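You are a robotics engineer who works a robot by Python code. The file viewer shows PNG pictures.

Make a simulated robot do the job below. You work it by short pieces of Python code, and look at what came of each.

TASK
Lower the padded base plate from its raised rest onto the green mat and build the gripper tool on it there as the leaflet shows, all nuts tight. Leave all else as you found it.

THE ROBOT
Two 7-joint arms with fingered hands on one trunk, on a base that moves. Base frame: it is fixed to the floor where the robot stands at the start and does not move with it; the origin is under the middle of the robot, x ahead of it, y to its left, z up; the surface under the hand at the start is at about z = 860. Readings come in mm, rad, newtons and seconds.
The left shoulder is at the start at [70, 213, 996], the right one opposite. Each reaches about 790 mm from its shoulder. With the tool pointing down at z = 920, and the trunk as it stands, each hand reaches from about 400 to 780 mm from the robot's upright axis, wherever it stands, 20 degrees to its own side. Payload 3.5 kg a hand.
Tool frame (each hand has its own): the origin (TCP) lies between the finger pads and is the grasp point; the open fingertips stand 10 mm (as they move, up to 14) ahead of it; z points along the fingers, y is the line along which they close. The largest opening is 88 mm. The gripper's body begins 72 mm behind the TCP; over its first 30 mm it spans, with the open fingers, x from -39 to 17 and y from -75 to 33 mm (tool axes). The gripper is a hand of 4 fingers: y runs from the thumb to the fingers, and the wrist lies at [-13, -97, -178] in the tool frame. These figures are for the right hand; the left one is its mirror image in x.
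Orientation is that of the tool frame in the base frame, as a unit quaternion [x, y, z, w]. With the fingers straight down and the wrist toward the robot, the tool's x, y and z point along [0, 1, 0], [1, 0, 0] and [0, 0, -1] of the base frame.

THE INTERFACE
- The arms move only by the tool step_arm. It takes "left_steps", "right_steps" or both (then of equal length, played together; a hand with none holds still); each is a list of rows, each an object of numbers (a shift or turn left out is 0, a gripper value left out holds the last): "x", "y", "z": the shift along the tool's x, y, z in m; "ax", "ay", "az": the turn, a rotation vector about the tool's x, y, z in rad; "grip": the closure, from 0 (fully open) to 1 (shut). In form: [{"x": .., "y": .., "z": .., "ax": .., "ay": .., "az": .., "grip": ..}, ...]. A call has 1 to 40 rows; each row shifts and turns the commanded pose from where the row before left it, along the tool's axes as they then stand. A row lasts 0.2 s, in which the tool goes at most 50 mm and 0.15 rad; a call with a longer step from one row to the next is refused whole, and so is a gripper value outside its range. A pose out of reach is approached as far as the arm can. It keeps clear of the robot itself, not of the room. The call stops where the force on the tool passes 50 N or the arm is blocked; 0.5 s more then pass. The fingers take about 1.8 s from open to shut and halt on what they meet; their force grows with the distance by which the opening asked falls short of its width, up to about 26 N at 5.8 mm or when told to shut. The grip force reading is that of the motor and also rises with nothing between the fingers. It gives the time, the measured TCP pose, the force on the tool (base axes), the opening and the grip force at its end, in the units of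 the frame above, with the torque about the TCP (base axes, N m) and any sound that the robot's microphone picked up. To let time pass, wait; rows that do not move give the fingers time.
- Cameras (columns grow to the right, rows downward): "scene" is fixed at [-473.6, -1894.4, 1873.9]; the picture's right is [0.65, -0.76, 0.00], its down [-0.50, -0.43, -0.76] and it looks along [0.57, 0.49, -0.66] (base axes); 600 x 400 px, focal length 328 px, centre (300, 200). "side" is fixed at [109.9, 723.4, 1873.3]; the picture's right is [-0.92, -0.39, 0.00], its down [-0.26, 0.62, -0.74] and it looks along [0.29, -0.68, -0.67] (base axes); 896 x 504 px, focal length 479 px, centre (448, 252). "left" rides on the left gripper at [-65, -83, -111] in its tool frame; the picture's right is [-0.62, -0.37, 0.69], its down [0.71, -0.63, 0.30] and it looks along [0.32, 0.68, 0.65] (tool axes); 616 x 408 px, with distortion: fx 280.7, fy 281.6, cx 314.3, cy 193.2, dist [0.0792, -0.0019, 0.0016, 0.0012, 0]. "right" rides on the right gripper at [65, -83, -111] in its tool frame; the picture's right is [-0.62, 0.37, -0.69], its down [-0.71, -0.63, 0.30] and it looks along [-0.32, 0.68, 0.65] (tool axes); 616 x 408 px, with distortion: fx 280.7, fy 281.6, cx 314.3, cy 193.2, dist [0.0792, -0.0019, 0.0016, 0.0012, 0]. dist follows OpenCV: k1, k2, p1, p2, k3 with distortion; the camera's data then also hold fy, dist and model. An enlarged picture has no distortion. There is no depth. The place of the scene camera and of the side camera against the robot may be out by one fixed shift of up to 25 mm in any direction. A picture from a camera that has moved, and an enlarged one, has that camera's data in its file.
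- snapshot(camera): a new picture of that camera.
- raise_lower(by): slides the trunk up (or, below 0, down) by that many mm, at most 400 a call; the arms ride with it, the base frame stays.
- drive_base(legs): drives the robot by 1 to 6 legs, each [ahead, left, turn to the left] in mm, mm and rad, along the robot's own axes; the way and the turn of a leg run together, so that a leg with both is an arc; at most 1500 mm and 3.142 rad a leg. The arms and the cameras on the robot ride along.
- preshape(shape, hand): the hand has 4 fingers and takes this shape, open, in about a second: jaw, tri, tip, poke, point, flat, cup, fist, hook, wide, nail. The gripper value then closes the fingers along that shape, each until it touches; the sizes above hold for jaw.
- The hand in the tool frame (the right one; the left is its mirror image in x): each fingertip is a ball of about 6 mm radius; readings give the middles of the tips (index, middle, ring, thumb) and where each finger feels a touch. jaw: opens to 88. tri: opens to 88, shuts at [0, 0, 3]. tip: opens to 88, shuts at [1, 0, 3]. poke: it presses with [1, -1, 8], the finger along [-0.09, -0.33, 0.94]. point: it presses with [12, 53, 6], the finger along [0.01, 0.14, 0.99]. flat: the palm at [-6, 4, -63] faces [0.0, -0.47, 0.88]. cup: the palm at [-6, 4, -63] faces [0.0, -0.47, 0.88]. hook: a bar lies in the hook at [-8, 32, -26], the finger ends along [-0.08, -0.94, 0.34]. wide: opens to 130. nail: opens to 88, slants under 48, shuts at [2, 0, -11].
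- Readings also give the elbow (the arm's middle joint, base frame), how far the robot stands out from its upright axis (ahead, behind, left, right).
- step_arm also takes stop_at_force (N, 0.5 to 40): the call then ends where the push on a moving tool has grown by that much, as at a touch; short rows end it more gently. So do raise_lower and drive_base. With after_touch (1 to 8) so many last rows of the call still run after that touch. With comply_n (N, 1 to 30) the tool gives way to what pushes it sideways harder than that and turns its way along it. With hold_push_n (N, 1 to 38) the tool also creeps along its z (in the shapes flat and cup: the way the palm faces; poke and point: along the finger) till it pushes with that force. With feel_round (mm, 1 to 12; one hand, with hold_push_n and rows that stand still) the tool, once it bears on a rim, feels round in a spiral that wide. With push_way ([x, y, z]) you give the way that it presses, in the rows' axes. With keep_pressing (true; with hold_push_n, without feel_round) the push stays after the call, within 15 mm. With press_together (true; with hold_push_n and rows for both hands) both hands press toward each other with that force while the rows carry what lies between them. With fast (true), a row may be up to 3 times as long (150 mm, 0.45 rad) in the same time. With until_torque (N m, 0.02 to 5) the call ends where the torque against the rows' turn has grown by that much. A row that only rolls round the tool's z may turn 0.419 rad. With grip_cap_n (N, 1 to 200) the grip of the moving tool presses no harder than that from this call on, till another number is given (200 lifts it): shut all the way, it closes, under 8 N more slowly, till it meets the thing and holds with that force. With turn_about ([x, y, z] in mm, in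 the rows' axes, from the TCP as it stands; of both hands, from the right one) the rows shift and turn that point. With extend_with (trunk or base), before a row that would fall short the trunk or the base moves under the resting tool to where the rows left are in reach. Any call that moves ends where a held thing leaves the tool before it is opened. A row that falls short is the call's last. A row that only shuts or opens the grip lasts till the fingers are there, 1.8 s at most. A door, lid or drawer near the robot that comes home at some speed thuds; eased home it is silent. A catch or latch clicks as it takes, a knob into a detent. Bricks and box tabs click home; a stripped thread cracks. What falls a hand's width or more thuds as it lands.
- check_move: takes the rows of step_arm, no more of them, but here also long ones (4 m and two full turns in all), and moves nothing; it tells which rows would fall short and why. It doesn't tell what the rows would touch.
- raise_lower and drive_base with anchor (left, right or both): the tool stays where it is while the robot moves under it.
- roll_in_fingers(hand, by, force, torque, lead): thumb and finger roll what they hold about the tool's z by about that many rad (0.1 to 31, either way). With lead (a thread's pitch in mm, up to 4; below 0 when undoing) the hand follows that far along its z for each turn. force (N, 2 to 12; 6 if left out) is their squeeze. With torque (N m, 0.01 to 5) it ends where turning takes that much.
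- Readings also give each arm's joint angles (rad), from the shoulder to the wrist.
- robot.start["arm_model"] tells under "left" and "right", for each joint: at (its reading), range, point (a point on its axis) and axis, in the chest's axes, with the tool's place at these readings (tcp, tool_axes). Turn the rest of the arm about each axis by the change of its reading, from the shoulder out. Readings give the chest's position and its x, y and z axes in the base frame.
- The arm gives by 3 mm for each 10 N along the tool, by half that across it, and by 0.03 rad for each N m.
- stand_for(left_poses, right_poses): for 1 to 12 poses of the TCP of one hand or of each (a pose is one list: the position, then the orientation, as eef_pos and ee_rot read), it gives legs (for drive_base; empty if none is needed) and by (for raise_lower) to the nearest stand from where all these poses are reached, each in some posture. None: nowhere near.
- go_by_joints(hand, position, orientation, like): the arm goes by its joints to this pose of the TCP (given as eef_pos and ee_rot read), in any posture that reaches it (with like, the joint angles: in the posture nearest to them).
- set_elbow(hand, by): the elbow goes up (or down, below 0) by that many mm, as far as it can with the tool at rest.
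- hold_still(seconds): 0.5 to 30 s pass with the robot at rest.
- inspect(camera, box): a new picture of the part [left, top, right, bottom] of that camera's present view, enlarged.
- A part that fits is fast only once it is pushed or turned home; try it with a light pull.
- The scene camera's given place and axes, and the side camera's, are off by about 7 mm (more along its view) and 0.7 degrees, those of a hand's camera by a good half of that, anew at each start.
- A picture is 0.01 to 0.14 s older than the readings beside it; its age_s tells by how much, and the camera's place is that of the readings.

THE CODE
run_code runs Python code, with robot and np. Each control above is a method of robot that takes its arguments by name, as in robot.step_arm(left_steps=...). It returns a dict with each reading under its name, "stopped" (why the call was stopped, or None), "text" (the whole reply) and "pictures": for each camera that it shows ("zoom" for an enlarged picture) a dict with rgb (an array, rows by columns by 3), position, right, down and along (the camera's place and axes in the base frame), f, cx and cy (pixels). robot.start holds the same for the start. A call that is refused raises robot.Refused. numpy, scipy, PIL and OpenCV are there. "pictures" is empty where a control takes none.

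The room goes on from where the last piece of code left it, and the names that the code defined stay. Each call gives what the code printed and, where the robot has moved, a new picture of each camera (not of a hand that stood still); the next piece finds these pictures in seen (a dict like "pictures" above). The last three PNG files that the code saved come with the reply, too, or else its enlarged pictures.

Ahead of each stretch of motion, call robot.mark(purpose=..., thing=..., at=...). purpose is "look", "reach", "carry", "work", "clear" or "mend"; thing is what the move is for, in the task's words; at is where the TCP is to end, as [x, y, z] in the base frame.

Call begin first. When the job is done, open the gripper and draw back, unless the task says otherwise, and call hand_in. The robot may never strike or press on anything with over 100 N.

Request:
begin()

```text
The code runs in /workdir/runs/start0.
time: 0.0
left_eef_pos: [541.6, 150.5, 1218.1]
left_ee_rot: [0.707, 0.707, 0.0, 0.0]
left_ft_force: [-0.5, 0.0, 0.5]
left_moment: [0.01, 0.04, -0.03]
left_grip_width: 87.5
left_gripper_force: 0.1
left_shape: jaw
left_fingertips: [[-5.4, 49.2, 2.3], [9.3, 49.7, 3.2], [23.1, 50.0, -0.1], [0.0, -50.6, 1.5]]
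left_joint angles: [2.791, -0.077, 0.293, 0.799, 0.771, -1.276, -0.525]
left_elbow: [194.0, 182.5, 1264.6]
right_eef_pos: [494.9, -266.9, 1299.8]
right_ee_rot: [0.707, 0.708, 0.0, 0.0]
right_ft_force: [0.2, 0.4, 1.2]
right_moment: [-0.01, 0.0, 0.01]
right_grip_width: 87.7
right_gripper_force: 0.0
right_shape: jaw
right_fingertips: [[5.2, 49.6, 2.0], [-9.2, 49.9, 3.5], [-23.0, 49.7, 0.4], [0.3, -49.6, 0.6]]
right_joint angles: [2.749, 0.159, -0.033, 0.4, -0.396, -1.705, 0.239]
right_elbow: [210.5, -263.2, 1253.7]
trunk travel left (down, up): [-559.0, 281.0]
robot x, y, heading: [-1.7, -1.9, -0.002]
stands out: [605.0, 265.0, 269.0, 340.0]
chest position: [2.6, -0.1, 995.2]
chest axes: [[1.0, 0.0, -0.0028], [0.0, 1.0, 0.0006], [0.0028, -0.0006, 1.0]]
at 0 s; pictures: scene, right, left, side
```

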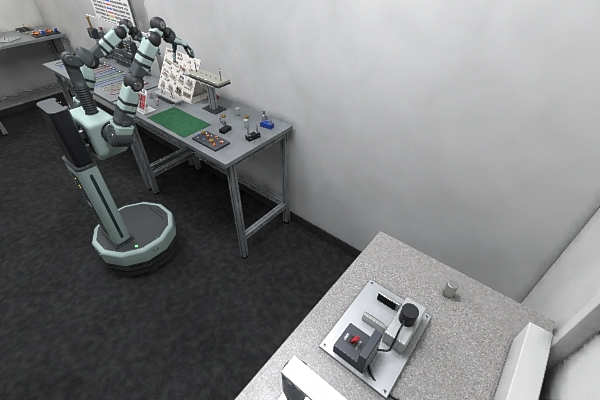

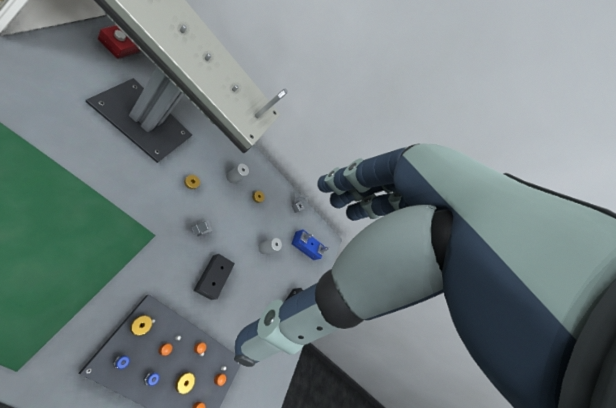

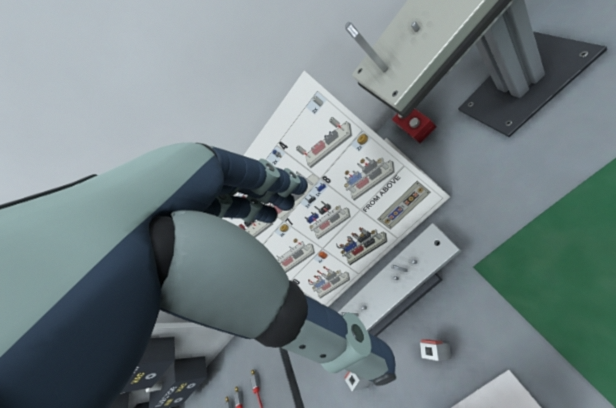

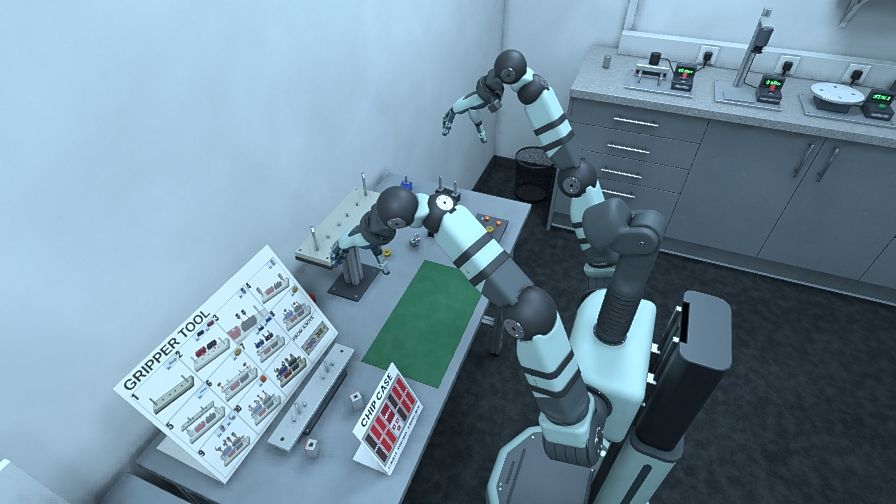

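```python
import numpy as np, cv2
from PIL import Image
print(robot.start.keys())
for k,v in robot.start['pictures'].items():
    print(k,{a:(b if a!='rgb' else b.shape) for a,b in v.items()})
def save(p,name):
    Image.fromarray(p['rgb']).save(name)
r=robot.inspect(camera='side',box=[110,240,350,490])
z1=r['pictures']['zoom']; save(z1,'z1.png'); print(z1['rgb'].shape, r['text'])
r=robot.inspect(camera='left',box=[240,60,460,310])
z2=r['pictures']['zoom']; save(z2,'z2.png')
r=robot.inspect(camera='scene',box=[130,30,300,170])
z3=r['pictures']['zoom']; save(z3,'z3.png')
```

```text
dict_keys(['stopped', 'text', 'time', 'left_eef_pos', 'left_ee_rot', 'left_ft_force', 'left_moment', 'left_grip_width', 'left_gripper_force', 'left_shape', 'left_fingertips', 'left_joint angles', 'left_elbow', 'right_eef_pos', 'right_ee_rot', 'right_ft_force', 'right_moment', 'right_grip_width', 'right_gripper_force', 'right_shape', 'right_fingertips', 'right_joint angles', 'right_elbow', 'trunk travel left (down, up)', 'robot x, y, heading', 'stands out', 'chest position', 'chest axes', 'pictures', 'arm_model'])
scene {'position': array([ -473.6, -1894.4,  1873.9]), 'right': array([ 0.6543, -0.7562,  0.    ]), 'down': array([-0.4956, -0.4288, -0.7554]), 'along': array([ 0.5712,  0.4942, -0.6553]), 'f': 328.0, 'cx': 300.0, 'cy': 200.0, 'age_s': 0.034, 'rgb': (400, 600, 3)}
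right {'position': array([ 411.4, -201.6, 1408.8]), 'right': array([ 0.3674, -0.6212,  0.6922]), 'down': array([-0.6318, -0.7129, -0.3044]), 'along': array([ 0.6826, -0.3254, -0.6544]), 'f': 280.7, 'cx': 314.3, 'cy': 193.2, 'fy': 281.6, 'dist': array([ 0.0792, -0.0019,  0.0016,  0.0012,  0.    ]), 'model': 'radial', 'age_s': 0.021, 'rgb': (408, 616, 3)}
left {'position': array([ 458.4,   85.3, 1329.2]), 'right': array([-0.3686, -0.62  , -0.6927]), 'down': array([-0.6307,  0.7141, -0.3035]), 'along': array([ 0.6829,  0.3251, -0.6543]), 'f': 280.7, 'cx': 314.3, 'cy': 193.2, 'fy': 281.6, 'dist': array([ 0.0792, -0.0019,  0.0016,  0.0012,  0.    ]), 'model': 'radial', 'age_s': 0.04, 'rgb': (408, 616, 3)}
side {'position': array([ 109.9,  723.4, 1873.3]), 'right': array([-0.9204, -0.391 ,  0.    ]), 'down': array([-0.2629,  0.6189, -0.7402]), 'along': array([ 0.2894, -0.6813, -0.6724]), 'f': 478.9, 'cx': 448.0, 'cy': 252.0, 'age_s': 0.042, 'rgb': (504, 896, 3)}
(504, 896, 3) 2.02 times; it has an f, cx and cy of its own
at 0 s; pictures: z1.png, z2.png, z3.png
```

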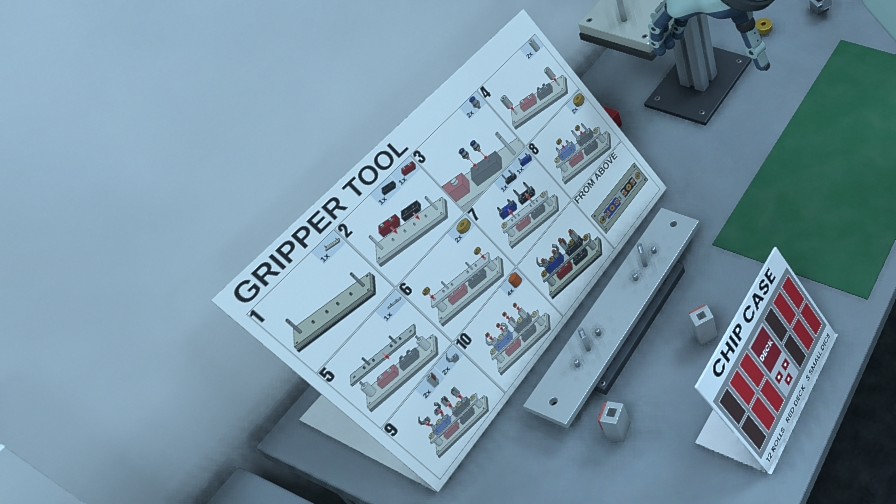

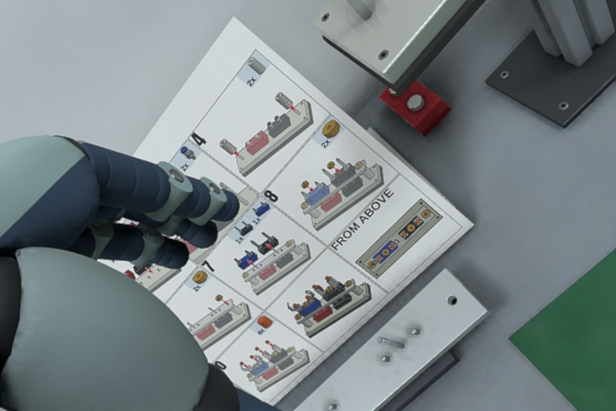

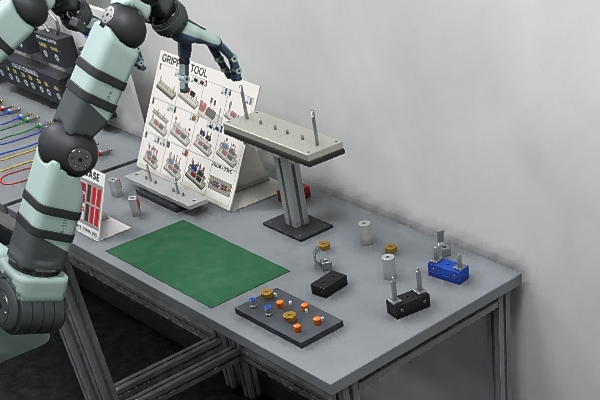

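```python
def proj(p,P):
    P=np.atleast_2d(np.array(P,float))-p['position']
    x=P@p['right']/(P@p['along']); y=P@p['down']/(P@p['along'])
    if 'dist' in p and p.get('dist') is not None:
        k1,k2,p1,p2,k3=p['dist']; r2=x*x+y*y
        c=1+k1*r2+k2*r2*r2+k3*r2**3
        x,y=x*c+2*p1*x*y+p2*(r2+2*x*x), y*c+p1*(r2+2*y*y)+2*p2*x*y
    return np.stack([p['cx']+p['f']*x,p['cy']+p.get('fy',p['f'])*y],1).squeeze()
def ray(p,uv):
    u,v=uv
    x=(u-p['cx'])/p['f']; y=(v-p['cy'])/p.get('fy',p['f'])
    if 'dist' in p and p.get('dist') is not None:
        K=np.array([[p['f'],0,p['cx']],[0,p.get('fy',p['f']),p['cy']],[0,0,1]])
        x,y=cv2.undistortPoints(np.array([[[u,v]]],float),K,np.array(p['dist'])).ravel()
    d=p['along']+x*p['right']+y*p['down']
    return p['position'],d/np.linalg.norm(d)
def onz(p,uv,z):
    o,d=ray(p,uv); return o+d*(z-o[2])/d[2]
def tri(*obs):
    A=np.zeros((3,3));b=np.zeros(3);R=[]
    for p,uv in obs:
        o,d=ray(p,uv); M=np.eye(3)-np.outer(d,d); A+=M;b+=M@o;R.append((M,o))
    X=np.linalg.solve(A,b)
    return X.round(1),[round(np.linalg.norm(M@(X-o)),1) for M,o in R]
def zoom(cam,box):
    return robot.inspect(camera=cam,box=[int(b) for b in box])['pictures']['zoom']
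S0=robot.start['pictures']
print({a:b for a,b in z1.items() if a!='rgb'})
# leaflet corners in z1
cs=np.array([[212,300],[525,9],[666,188],[437,492]],float)
def tonorm(p,uv): return np.array([(uv[...,0]-p['cx'])/p['f'],(uv[...,1]-p['cy'])/p['f']])
W,H=2400,1800
def rect_tiles(cam,zref,cs,boxes,W,H):
    ds=np.array([ray(zref,c)[1] for c in cs])
    out=np.zeros((H,W,3),np.uint8)
    for b in boxes:
        z=zoom(cam,b)
        uv=proj(z,z['position']+ds*1000)
        Hm=cv2.getPerspectiveTransform(uv.astype(np.float32),np.float32([[0,0],[W,0],[W,H],[0,H]]))
        im=cv2.warpPerspective(z['rgb'],Hm,(W,H),flags=cv2.INTER_CUBIC)
        m=cv2.warpPerspective(np.ones(z['rgb'].shape[:2],np.uint8),Hm,(W,H),flags=cv2.INTER_NEAREST)
        m=cv2.erode(m,np.ones((15,15),np.uint8))
        out[m>0]=im[m>0]
    return out
boxes=[[x,y,x+149,y+84] for x in (105,200) for y in (240,300,360,410)]
L=rect_tiles('side',z1,cs,boxes,W,H)
Image.fromarray(L).save('leaf.png')
Image.fromarray(L[200:1000,0:1300]).save('l1.png')
Image.fromarray(L[200:1250,1100:]).save('l2.png')
Image.fromarray(L[800:,0:1300]).save('l3.png')
```

```text
{'position': array([ 109.9,  723.4, 1873.3]), 'right': array([-0.9204, -0.391 ,  0.    ]), 'down': array([-0.2629,  0.6189, -0.7402]), 'along': array([ 0.2894, -0.6813, -0.6724]), 'f': 965.5, 'cx': 887.5, 'cy': 24.2, 'age_s': 0.042}
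at 0 s; pictures: l1.png, l2.png, l3.png
```

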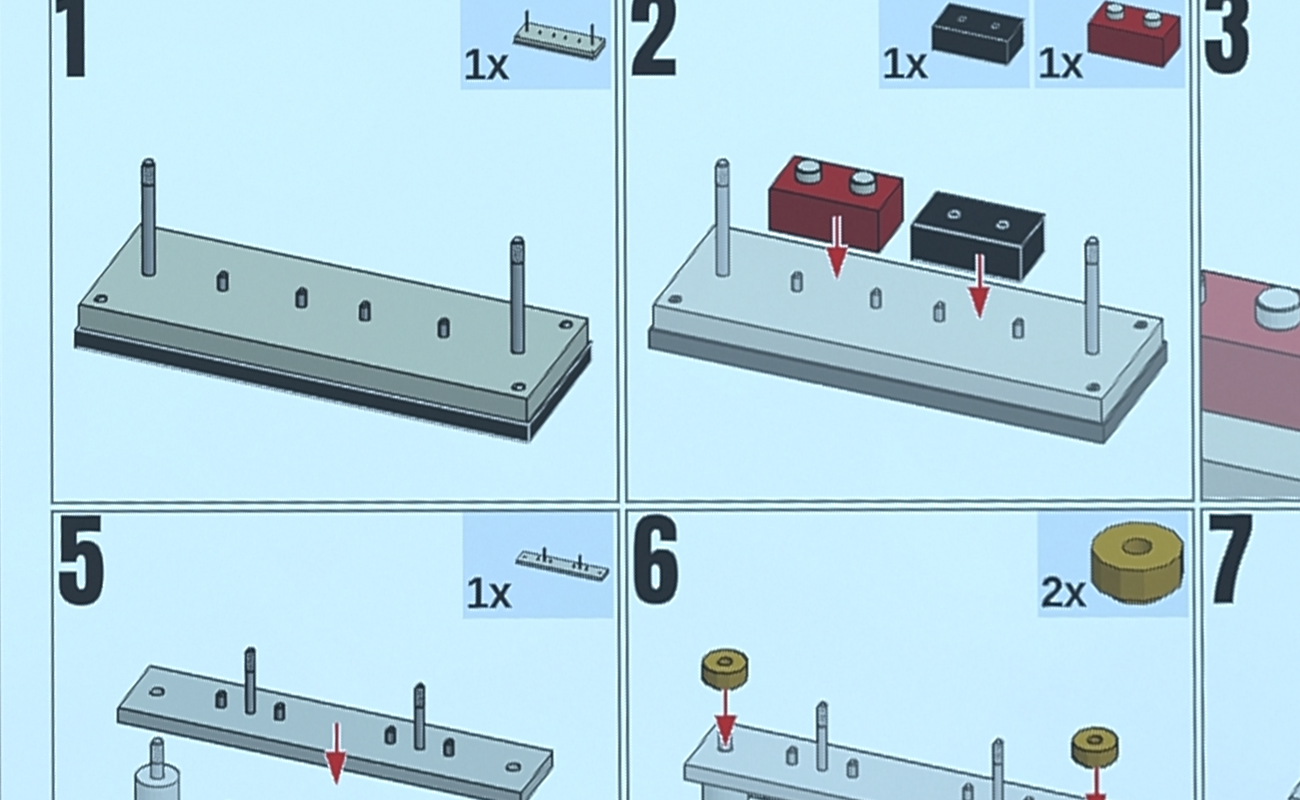

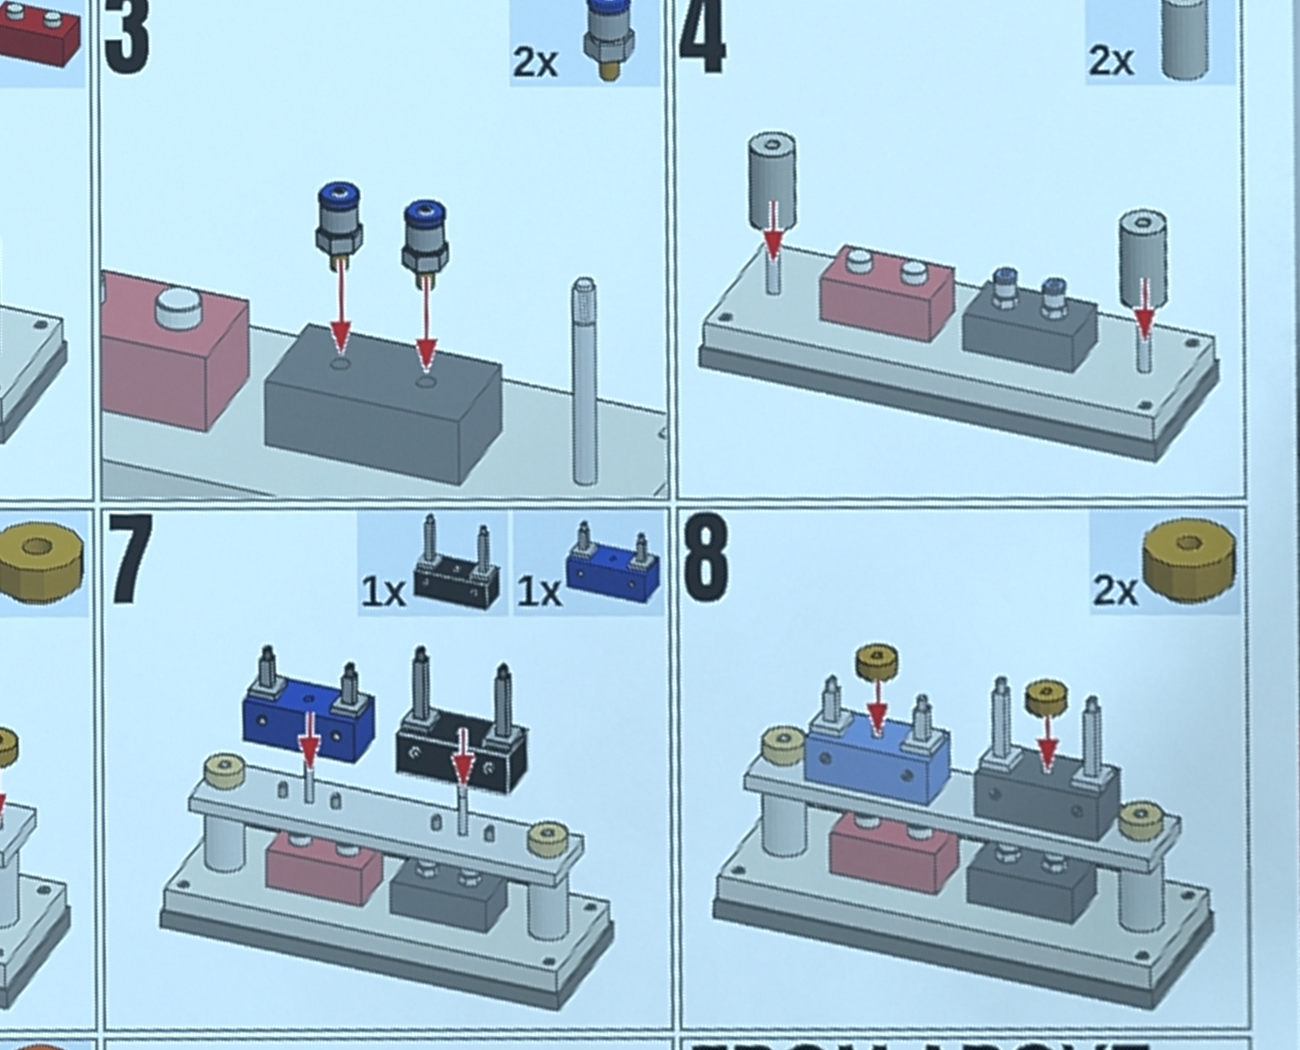

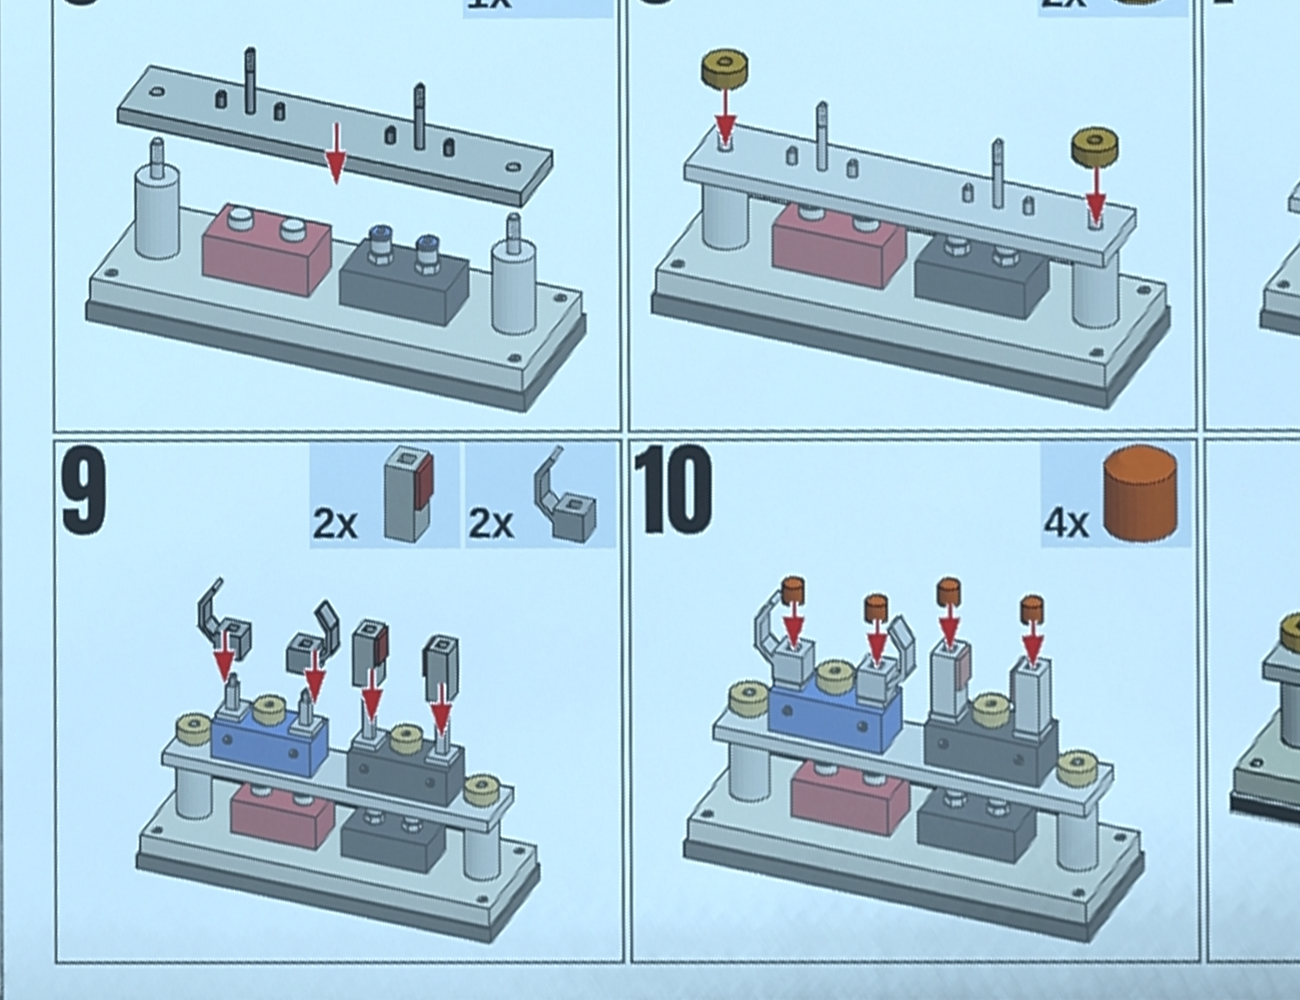

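```python
Image.fromarray(L[1200:,1150:]).save('l1.png')
# left cam rectified
def leaf_left():
    # homography by 3D corners
    pass
z=zoom('left',[345,150,448,240]); 
a=cv2.resize(z['rgb'],None,fx=2,fy=2,interpolation=cv2.INTER_CUBIC)
Image.fromarray(a).save('l2.png')
Image.fromarray(cv2.resize(L[1230:1770,50:1200],None,fx=1.6,fy=1.6,interpolation=cv2.INTER_CUBIC)).save('l3.png')
```

```text
at 0 s; pictures: l1.png, l2.png, l3.png
```

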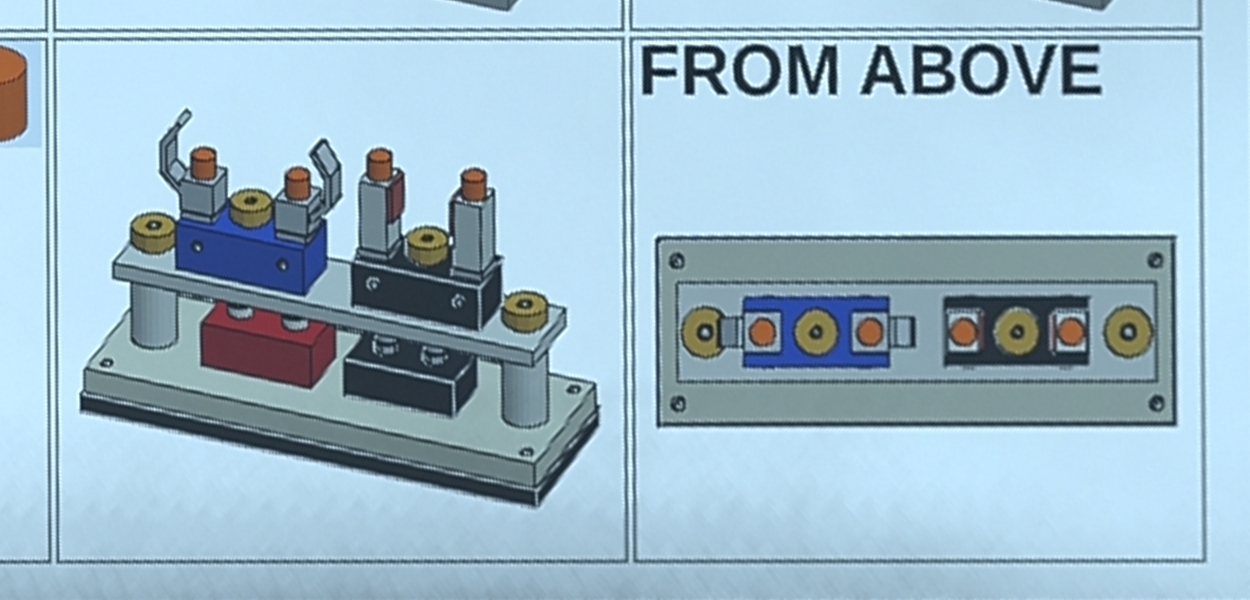

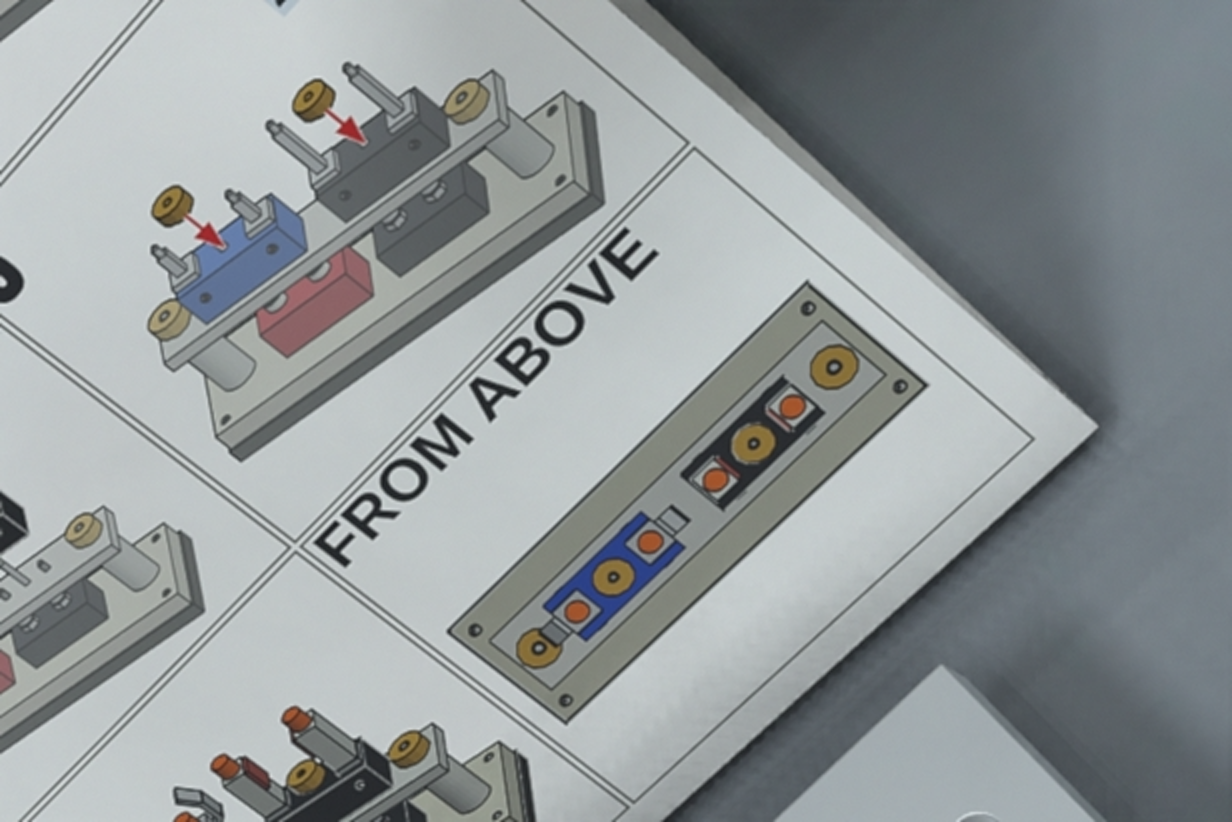

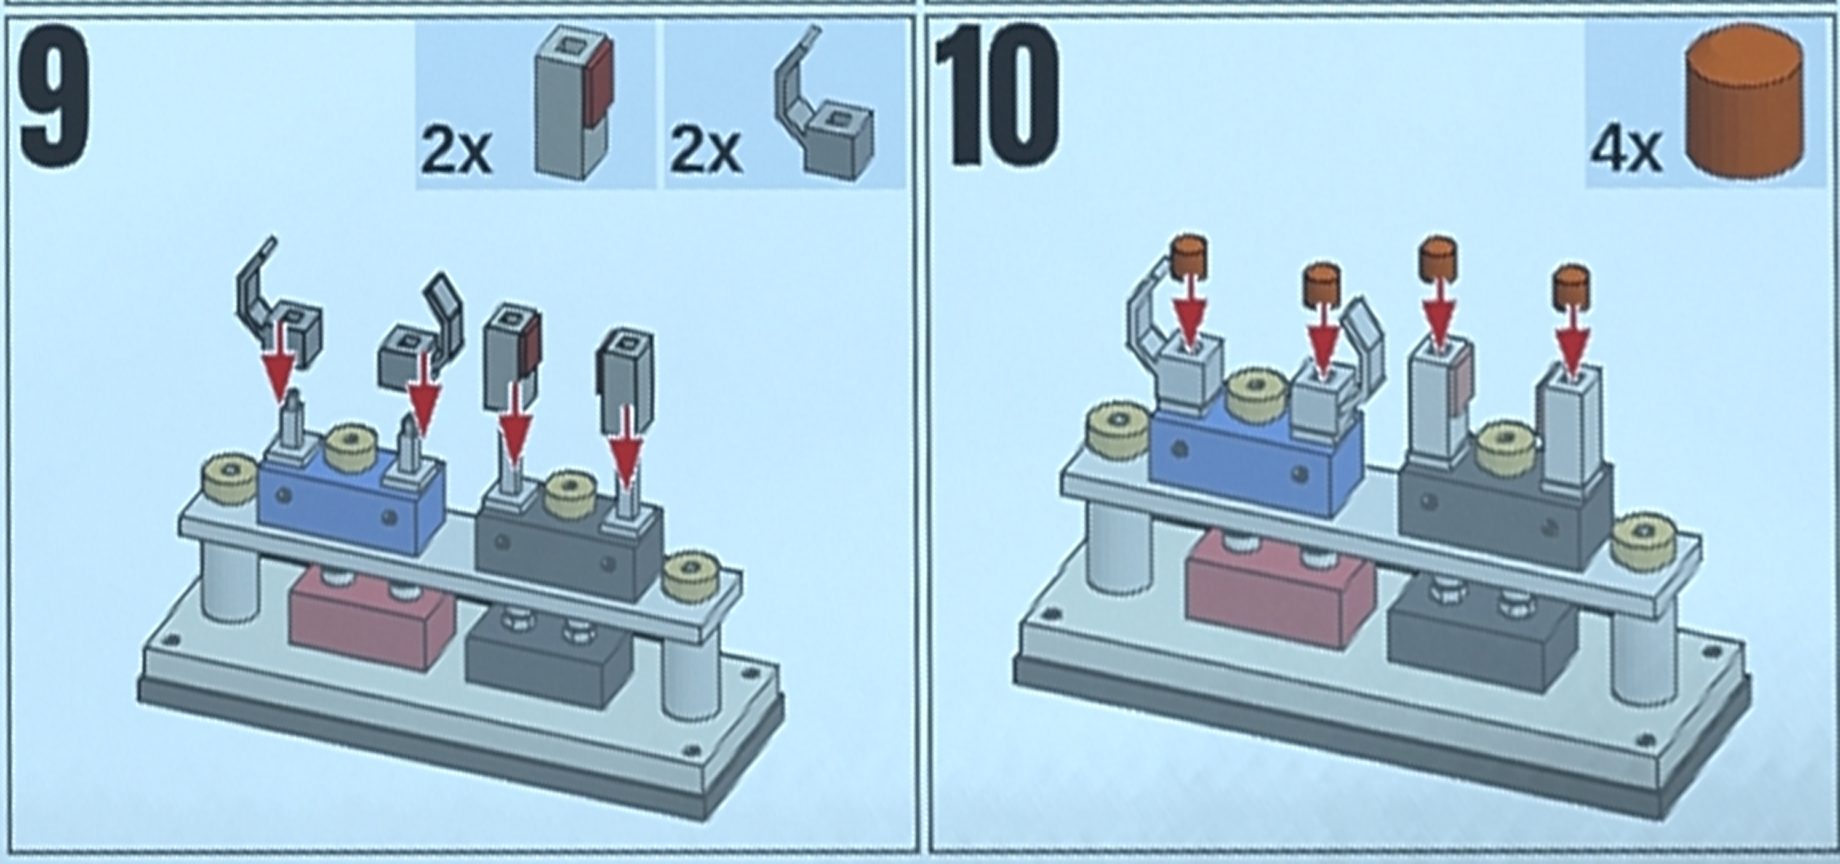

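```python
def up(z,name,s=2):
    Image.fromarray(cv2.resize(z['rgb'],None,fx=s,fy=s,interpolation=cv2.INTER_CUBIC)).save(name)
Ra=zoom('right',[160,140,350,290]); up(Ra,'a.png')
Rb=zoom('right',[70,280,260,408]); up(Rb,'b.png')
Rc=zoom('right',[70,0,310,170]); up(Rc,'c.png')
```

```text
at 0 s; pictures: a.png, b.png, c.png
```

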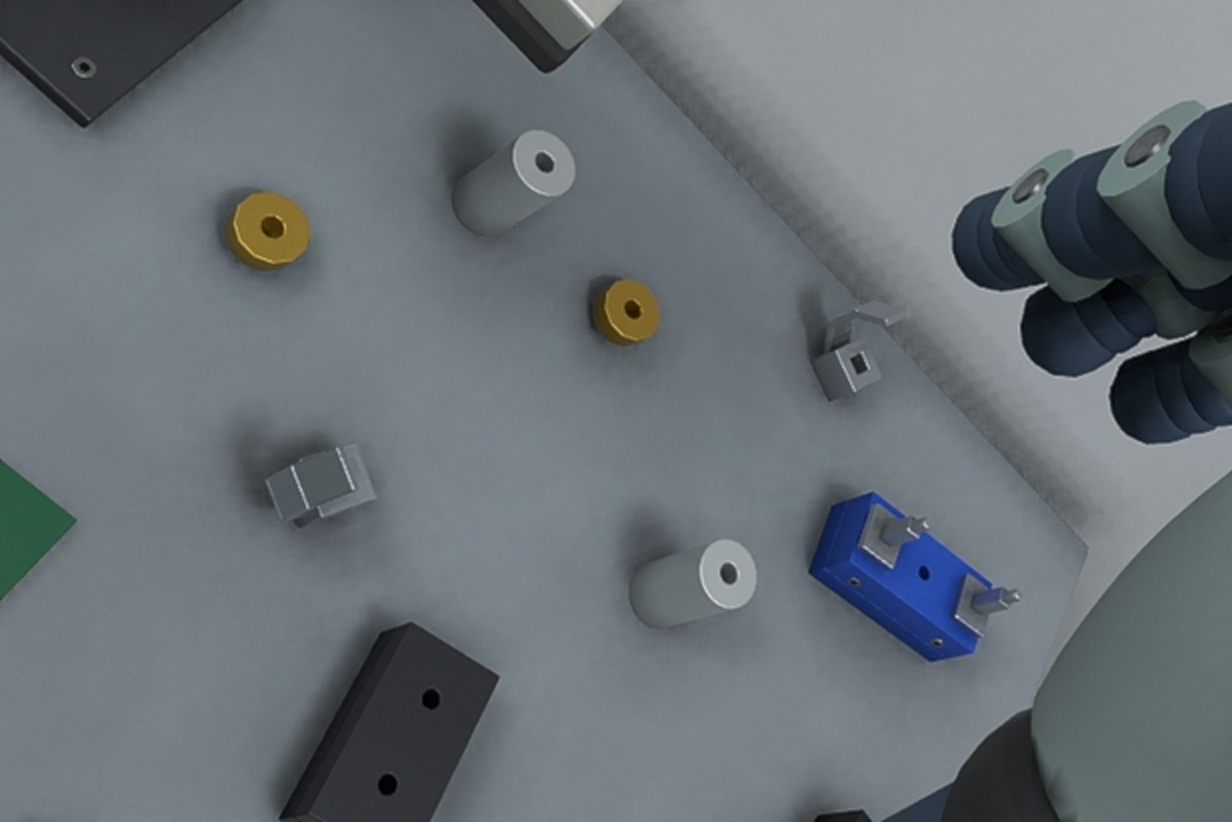

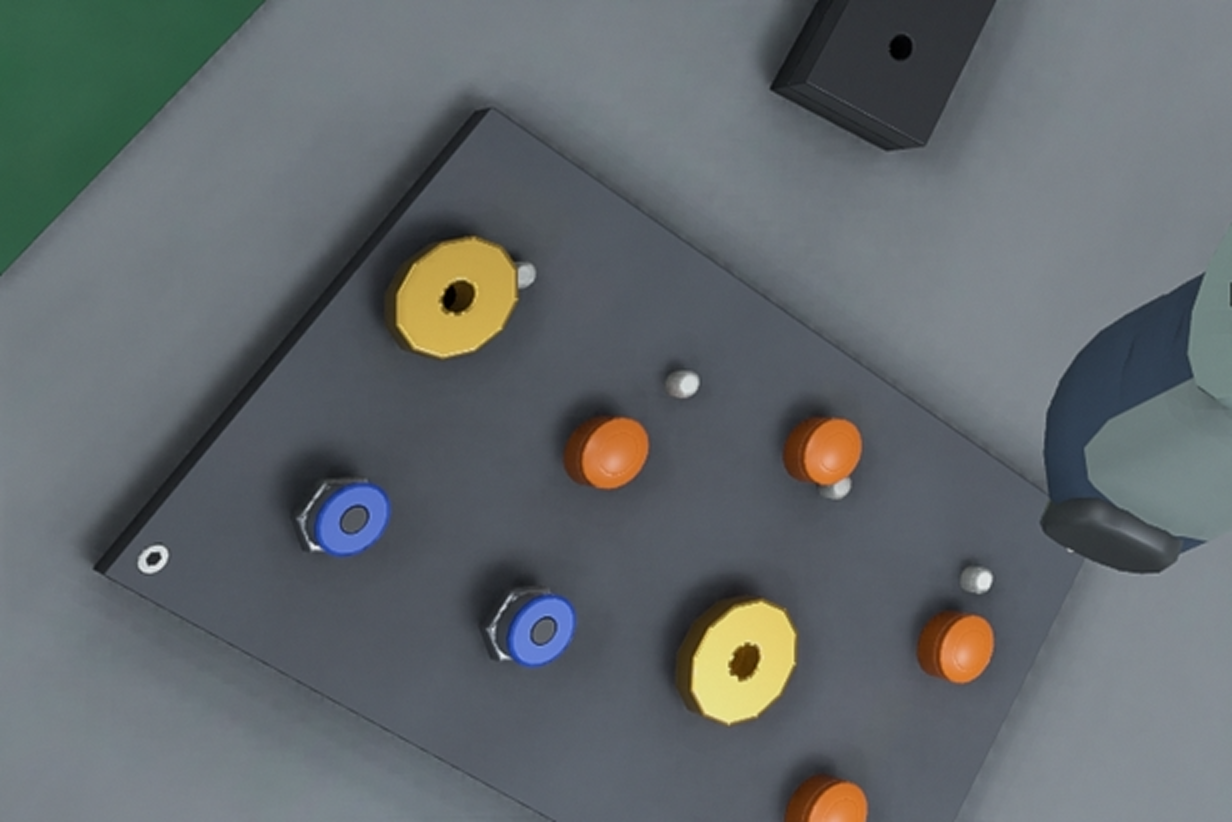

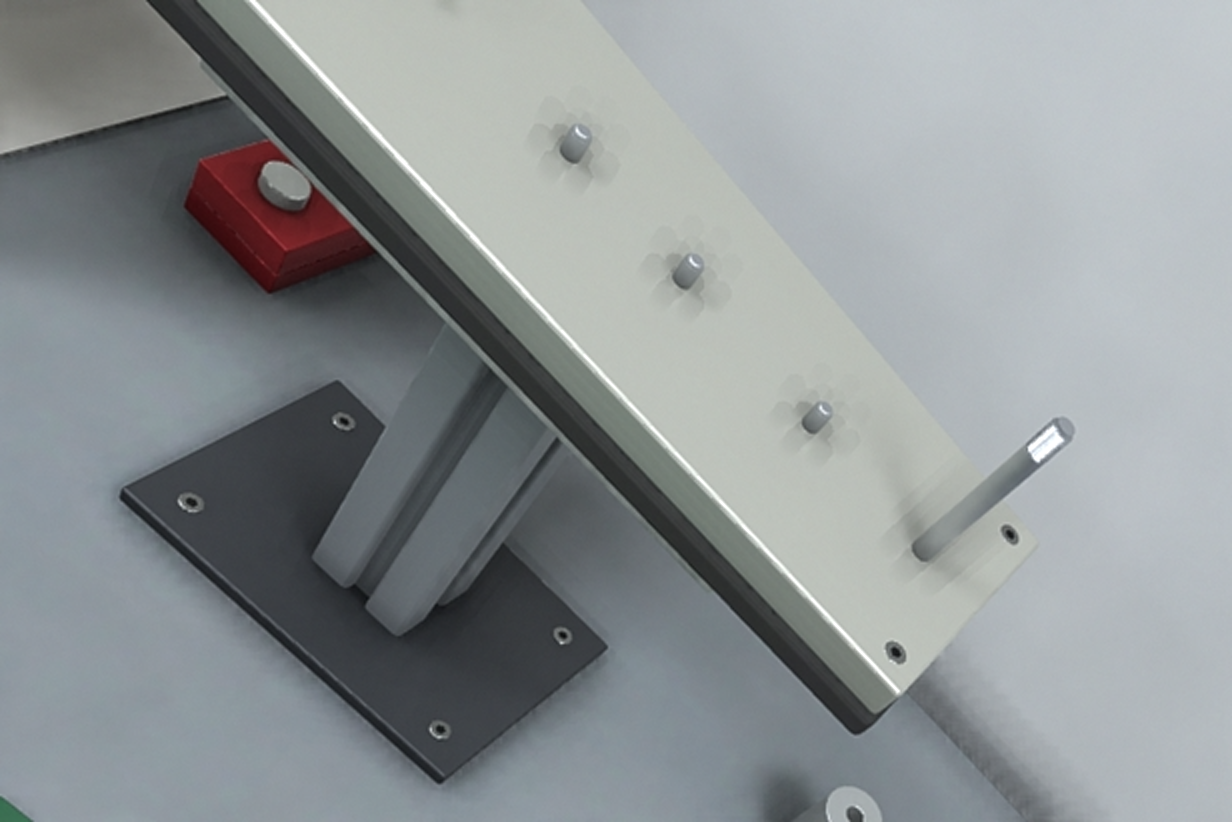

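```python
Sa=zoom('scene',[185,95,285,161]); up(Sa,'a.png')
Sb=zoom('scene',[135,55,235,121]); up(Sb,'b.png')
Da=zoom('side',[370,165,520,255]); up(Da,'c.png',1.5)
```

```text
at 0 s; pictures: a.png, b.png, c.png
```

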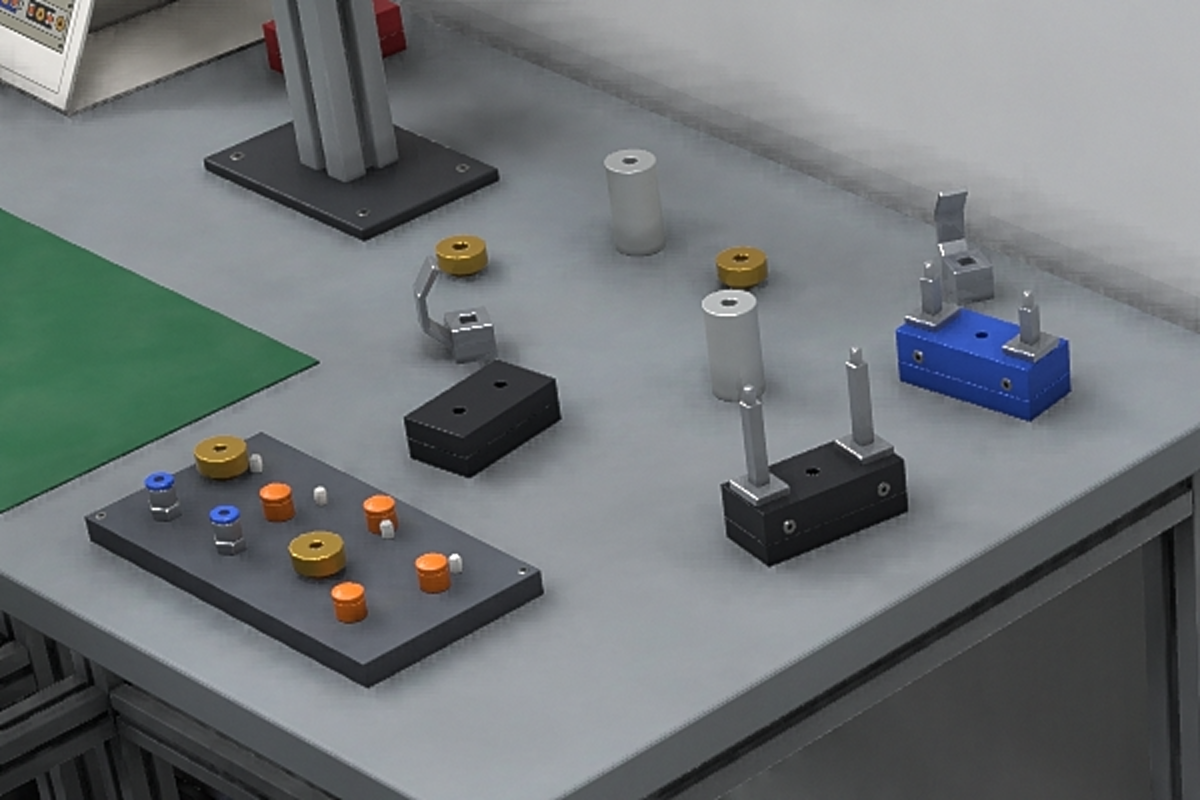

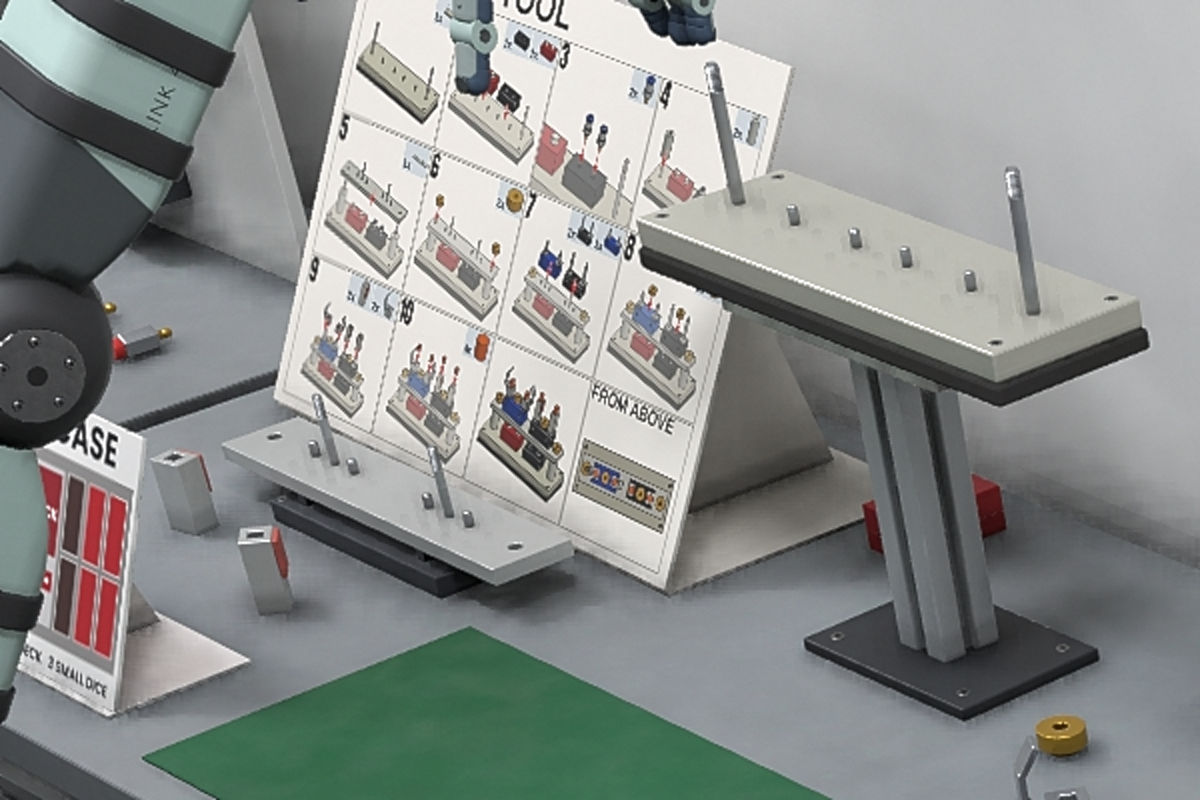

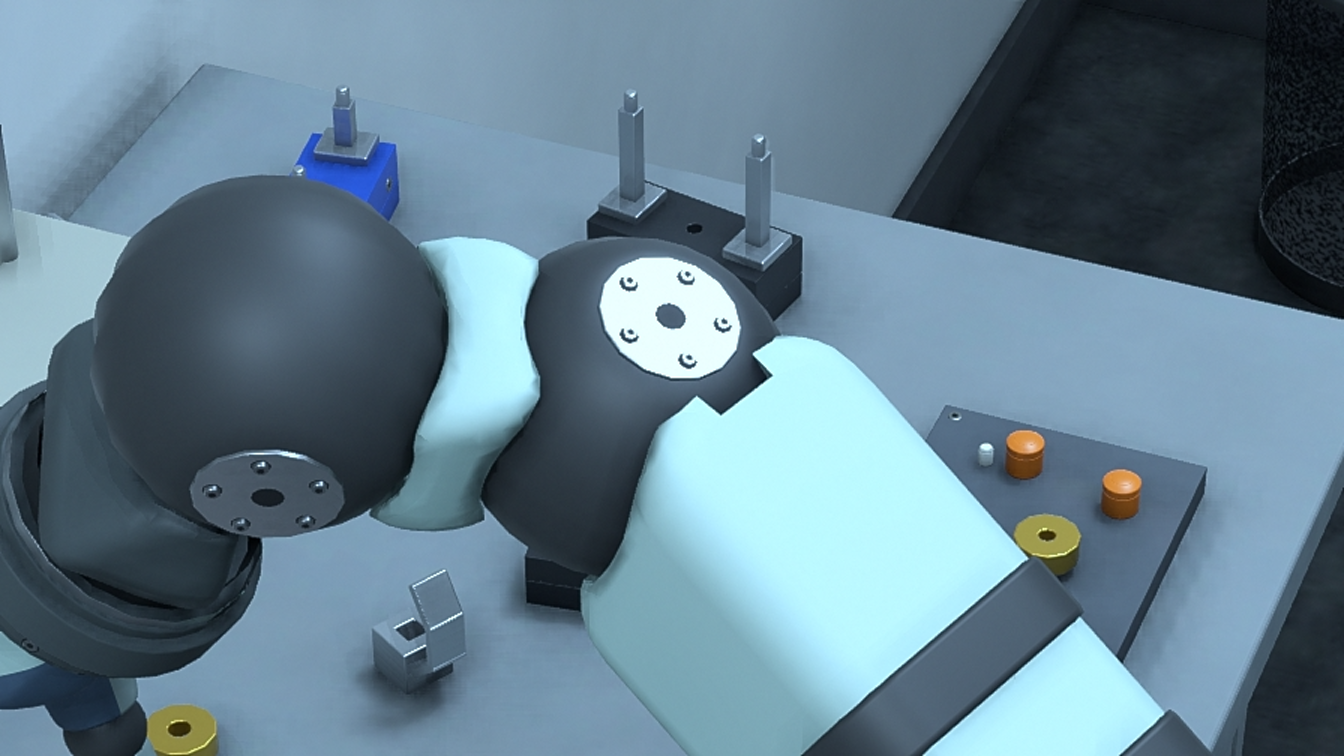

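```python
La=zoom('left',[300,215,520,408]); up(La,'a.png')
Lb=zoom('left',[335,0,616,170]); up(Lb,'b.png')
Db=zoom('side',[255,330,425,470]); up(Db,'c.png',1.5)
```

```text
at 0 s; pictures: a.png, b.png, c.png
```

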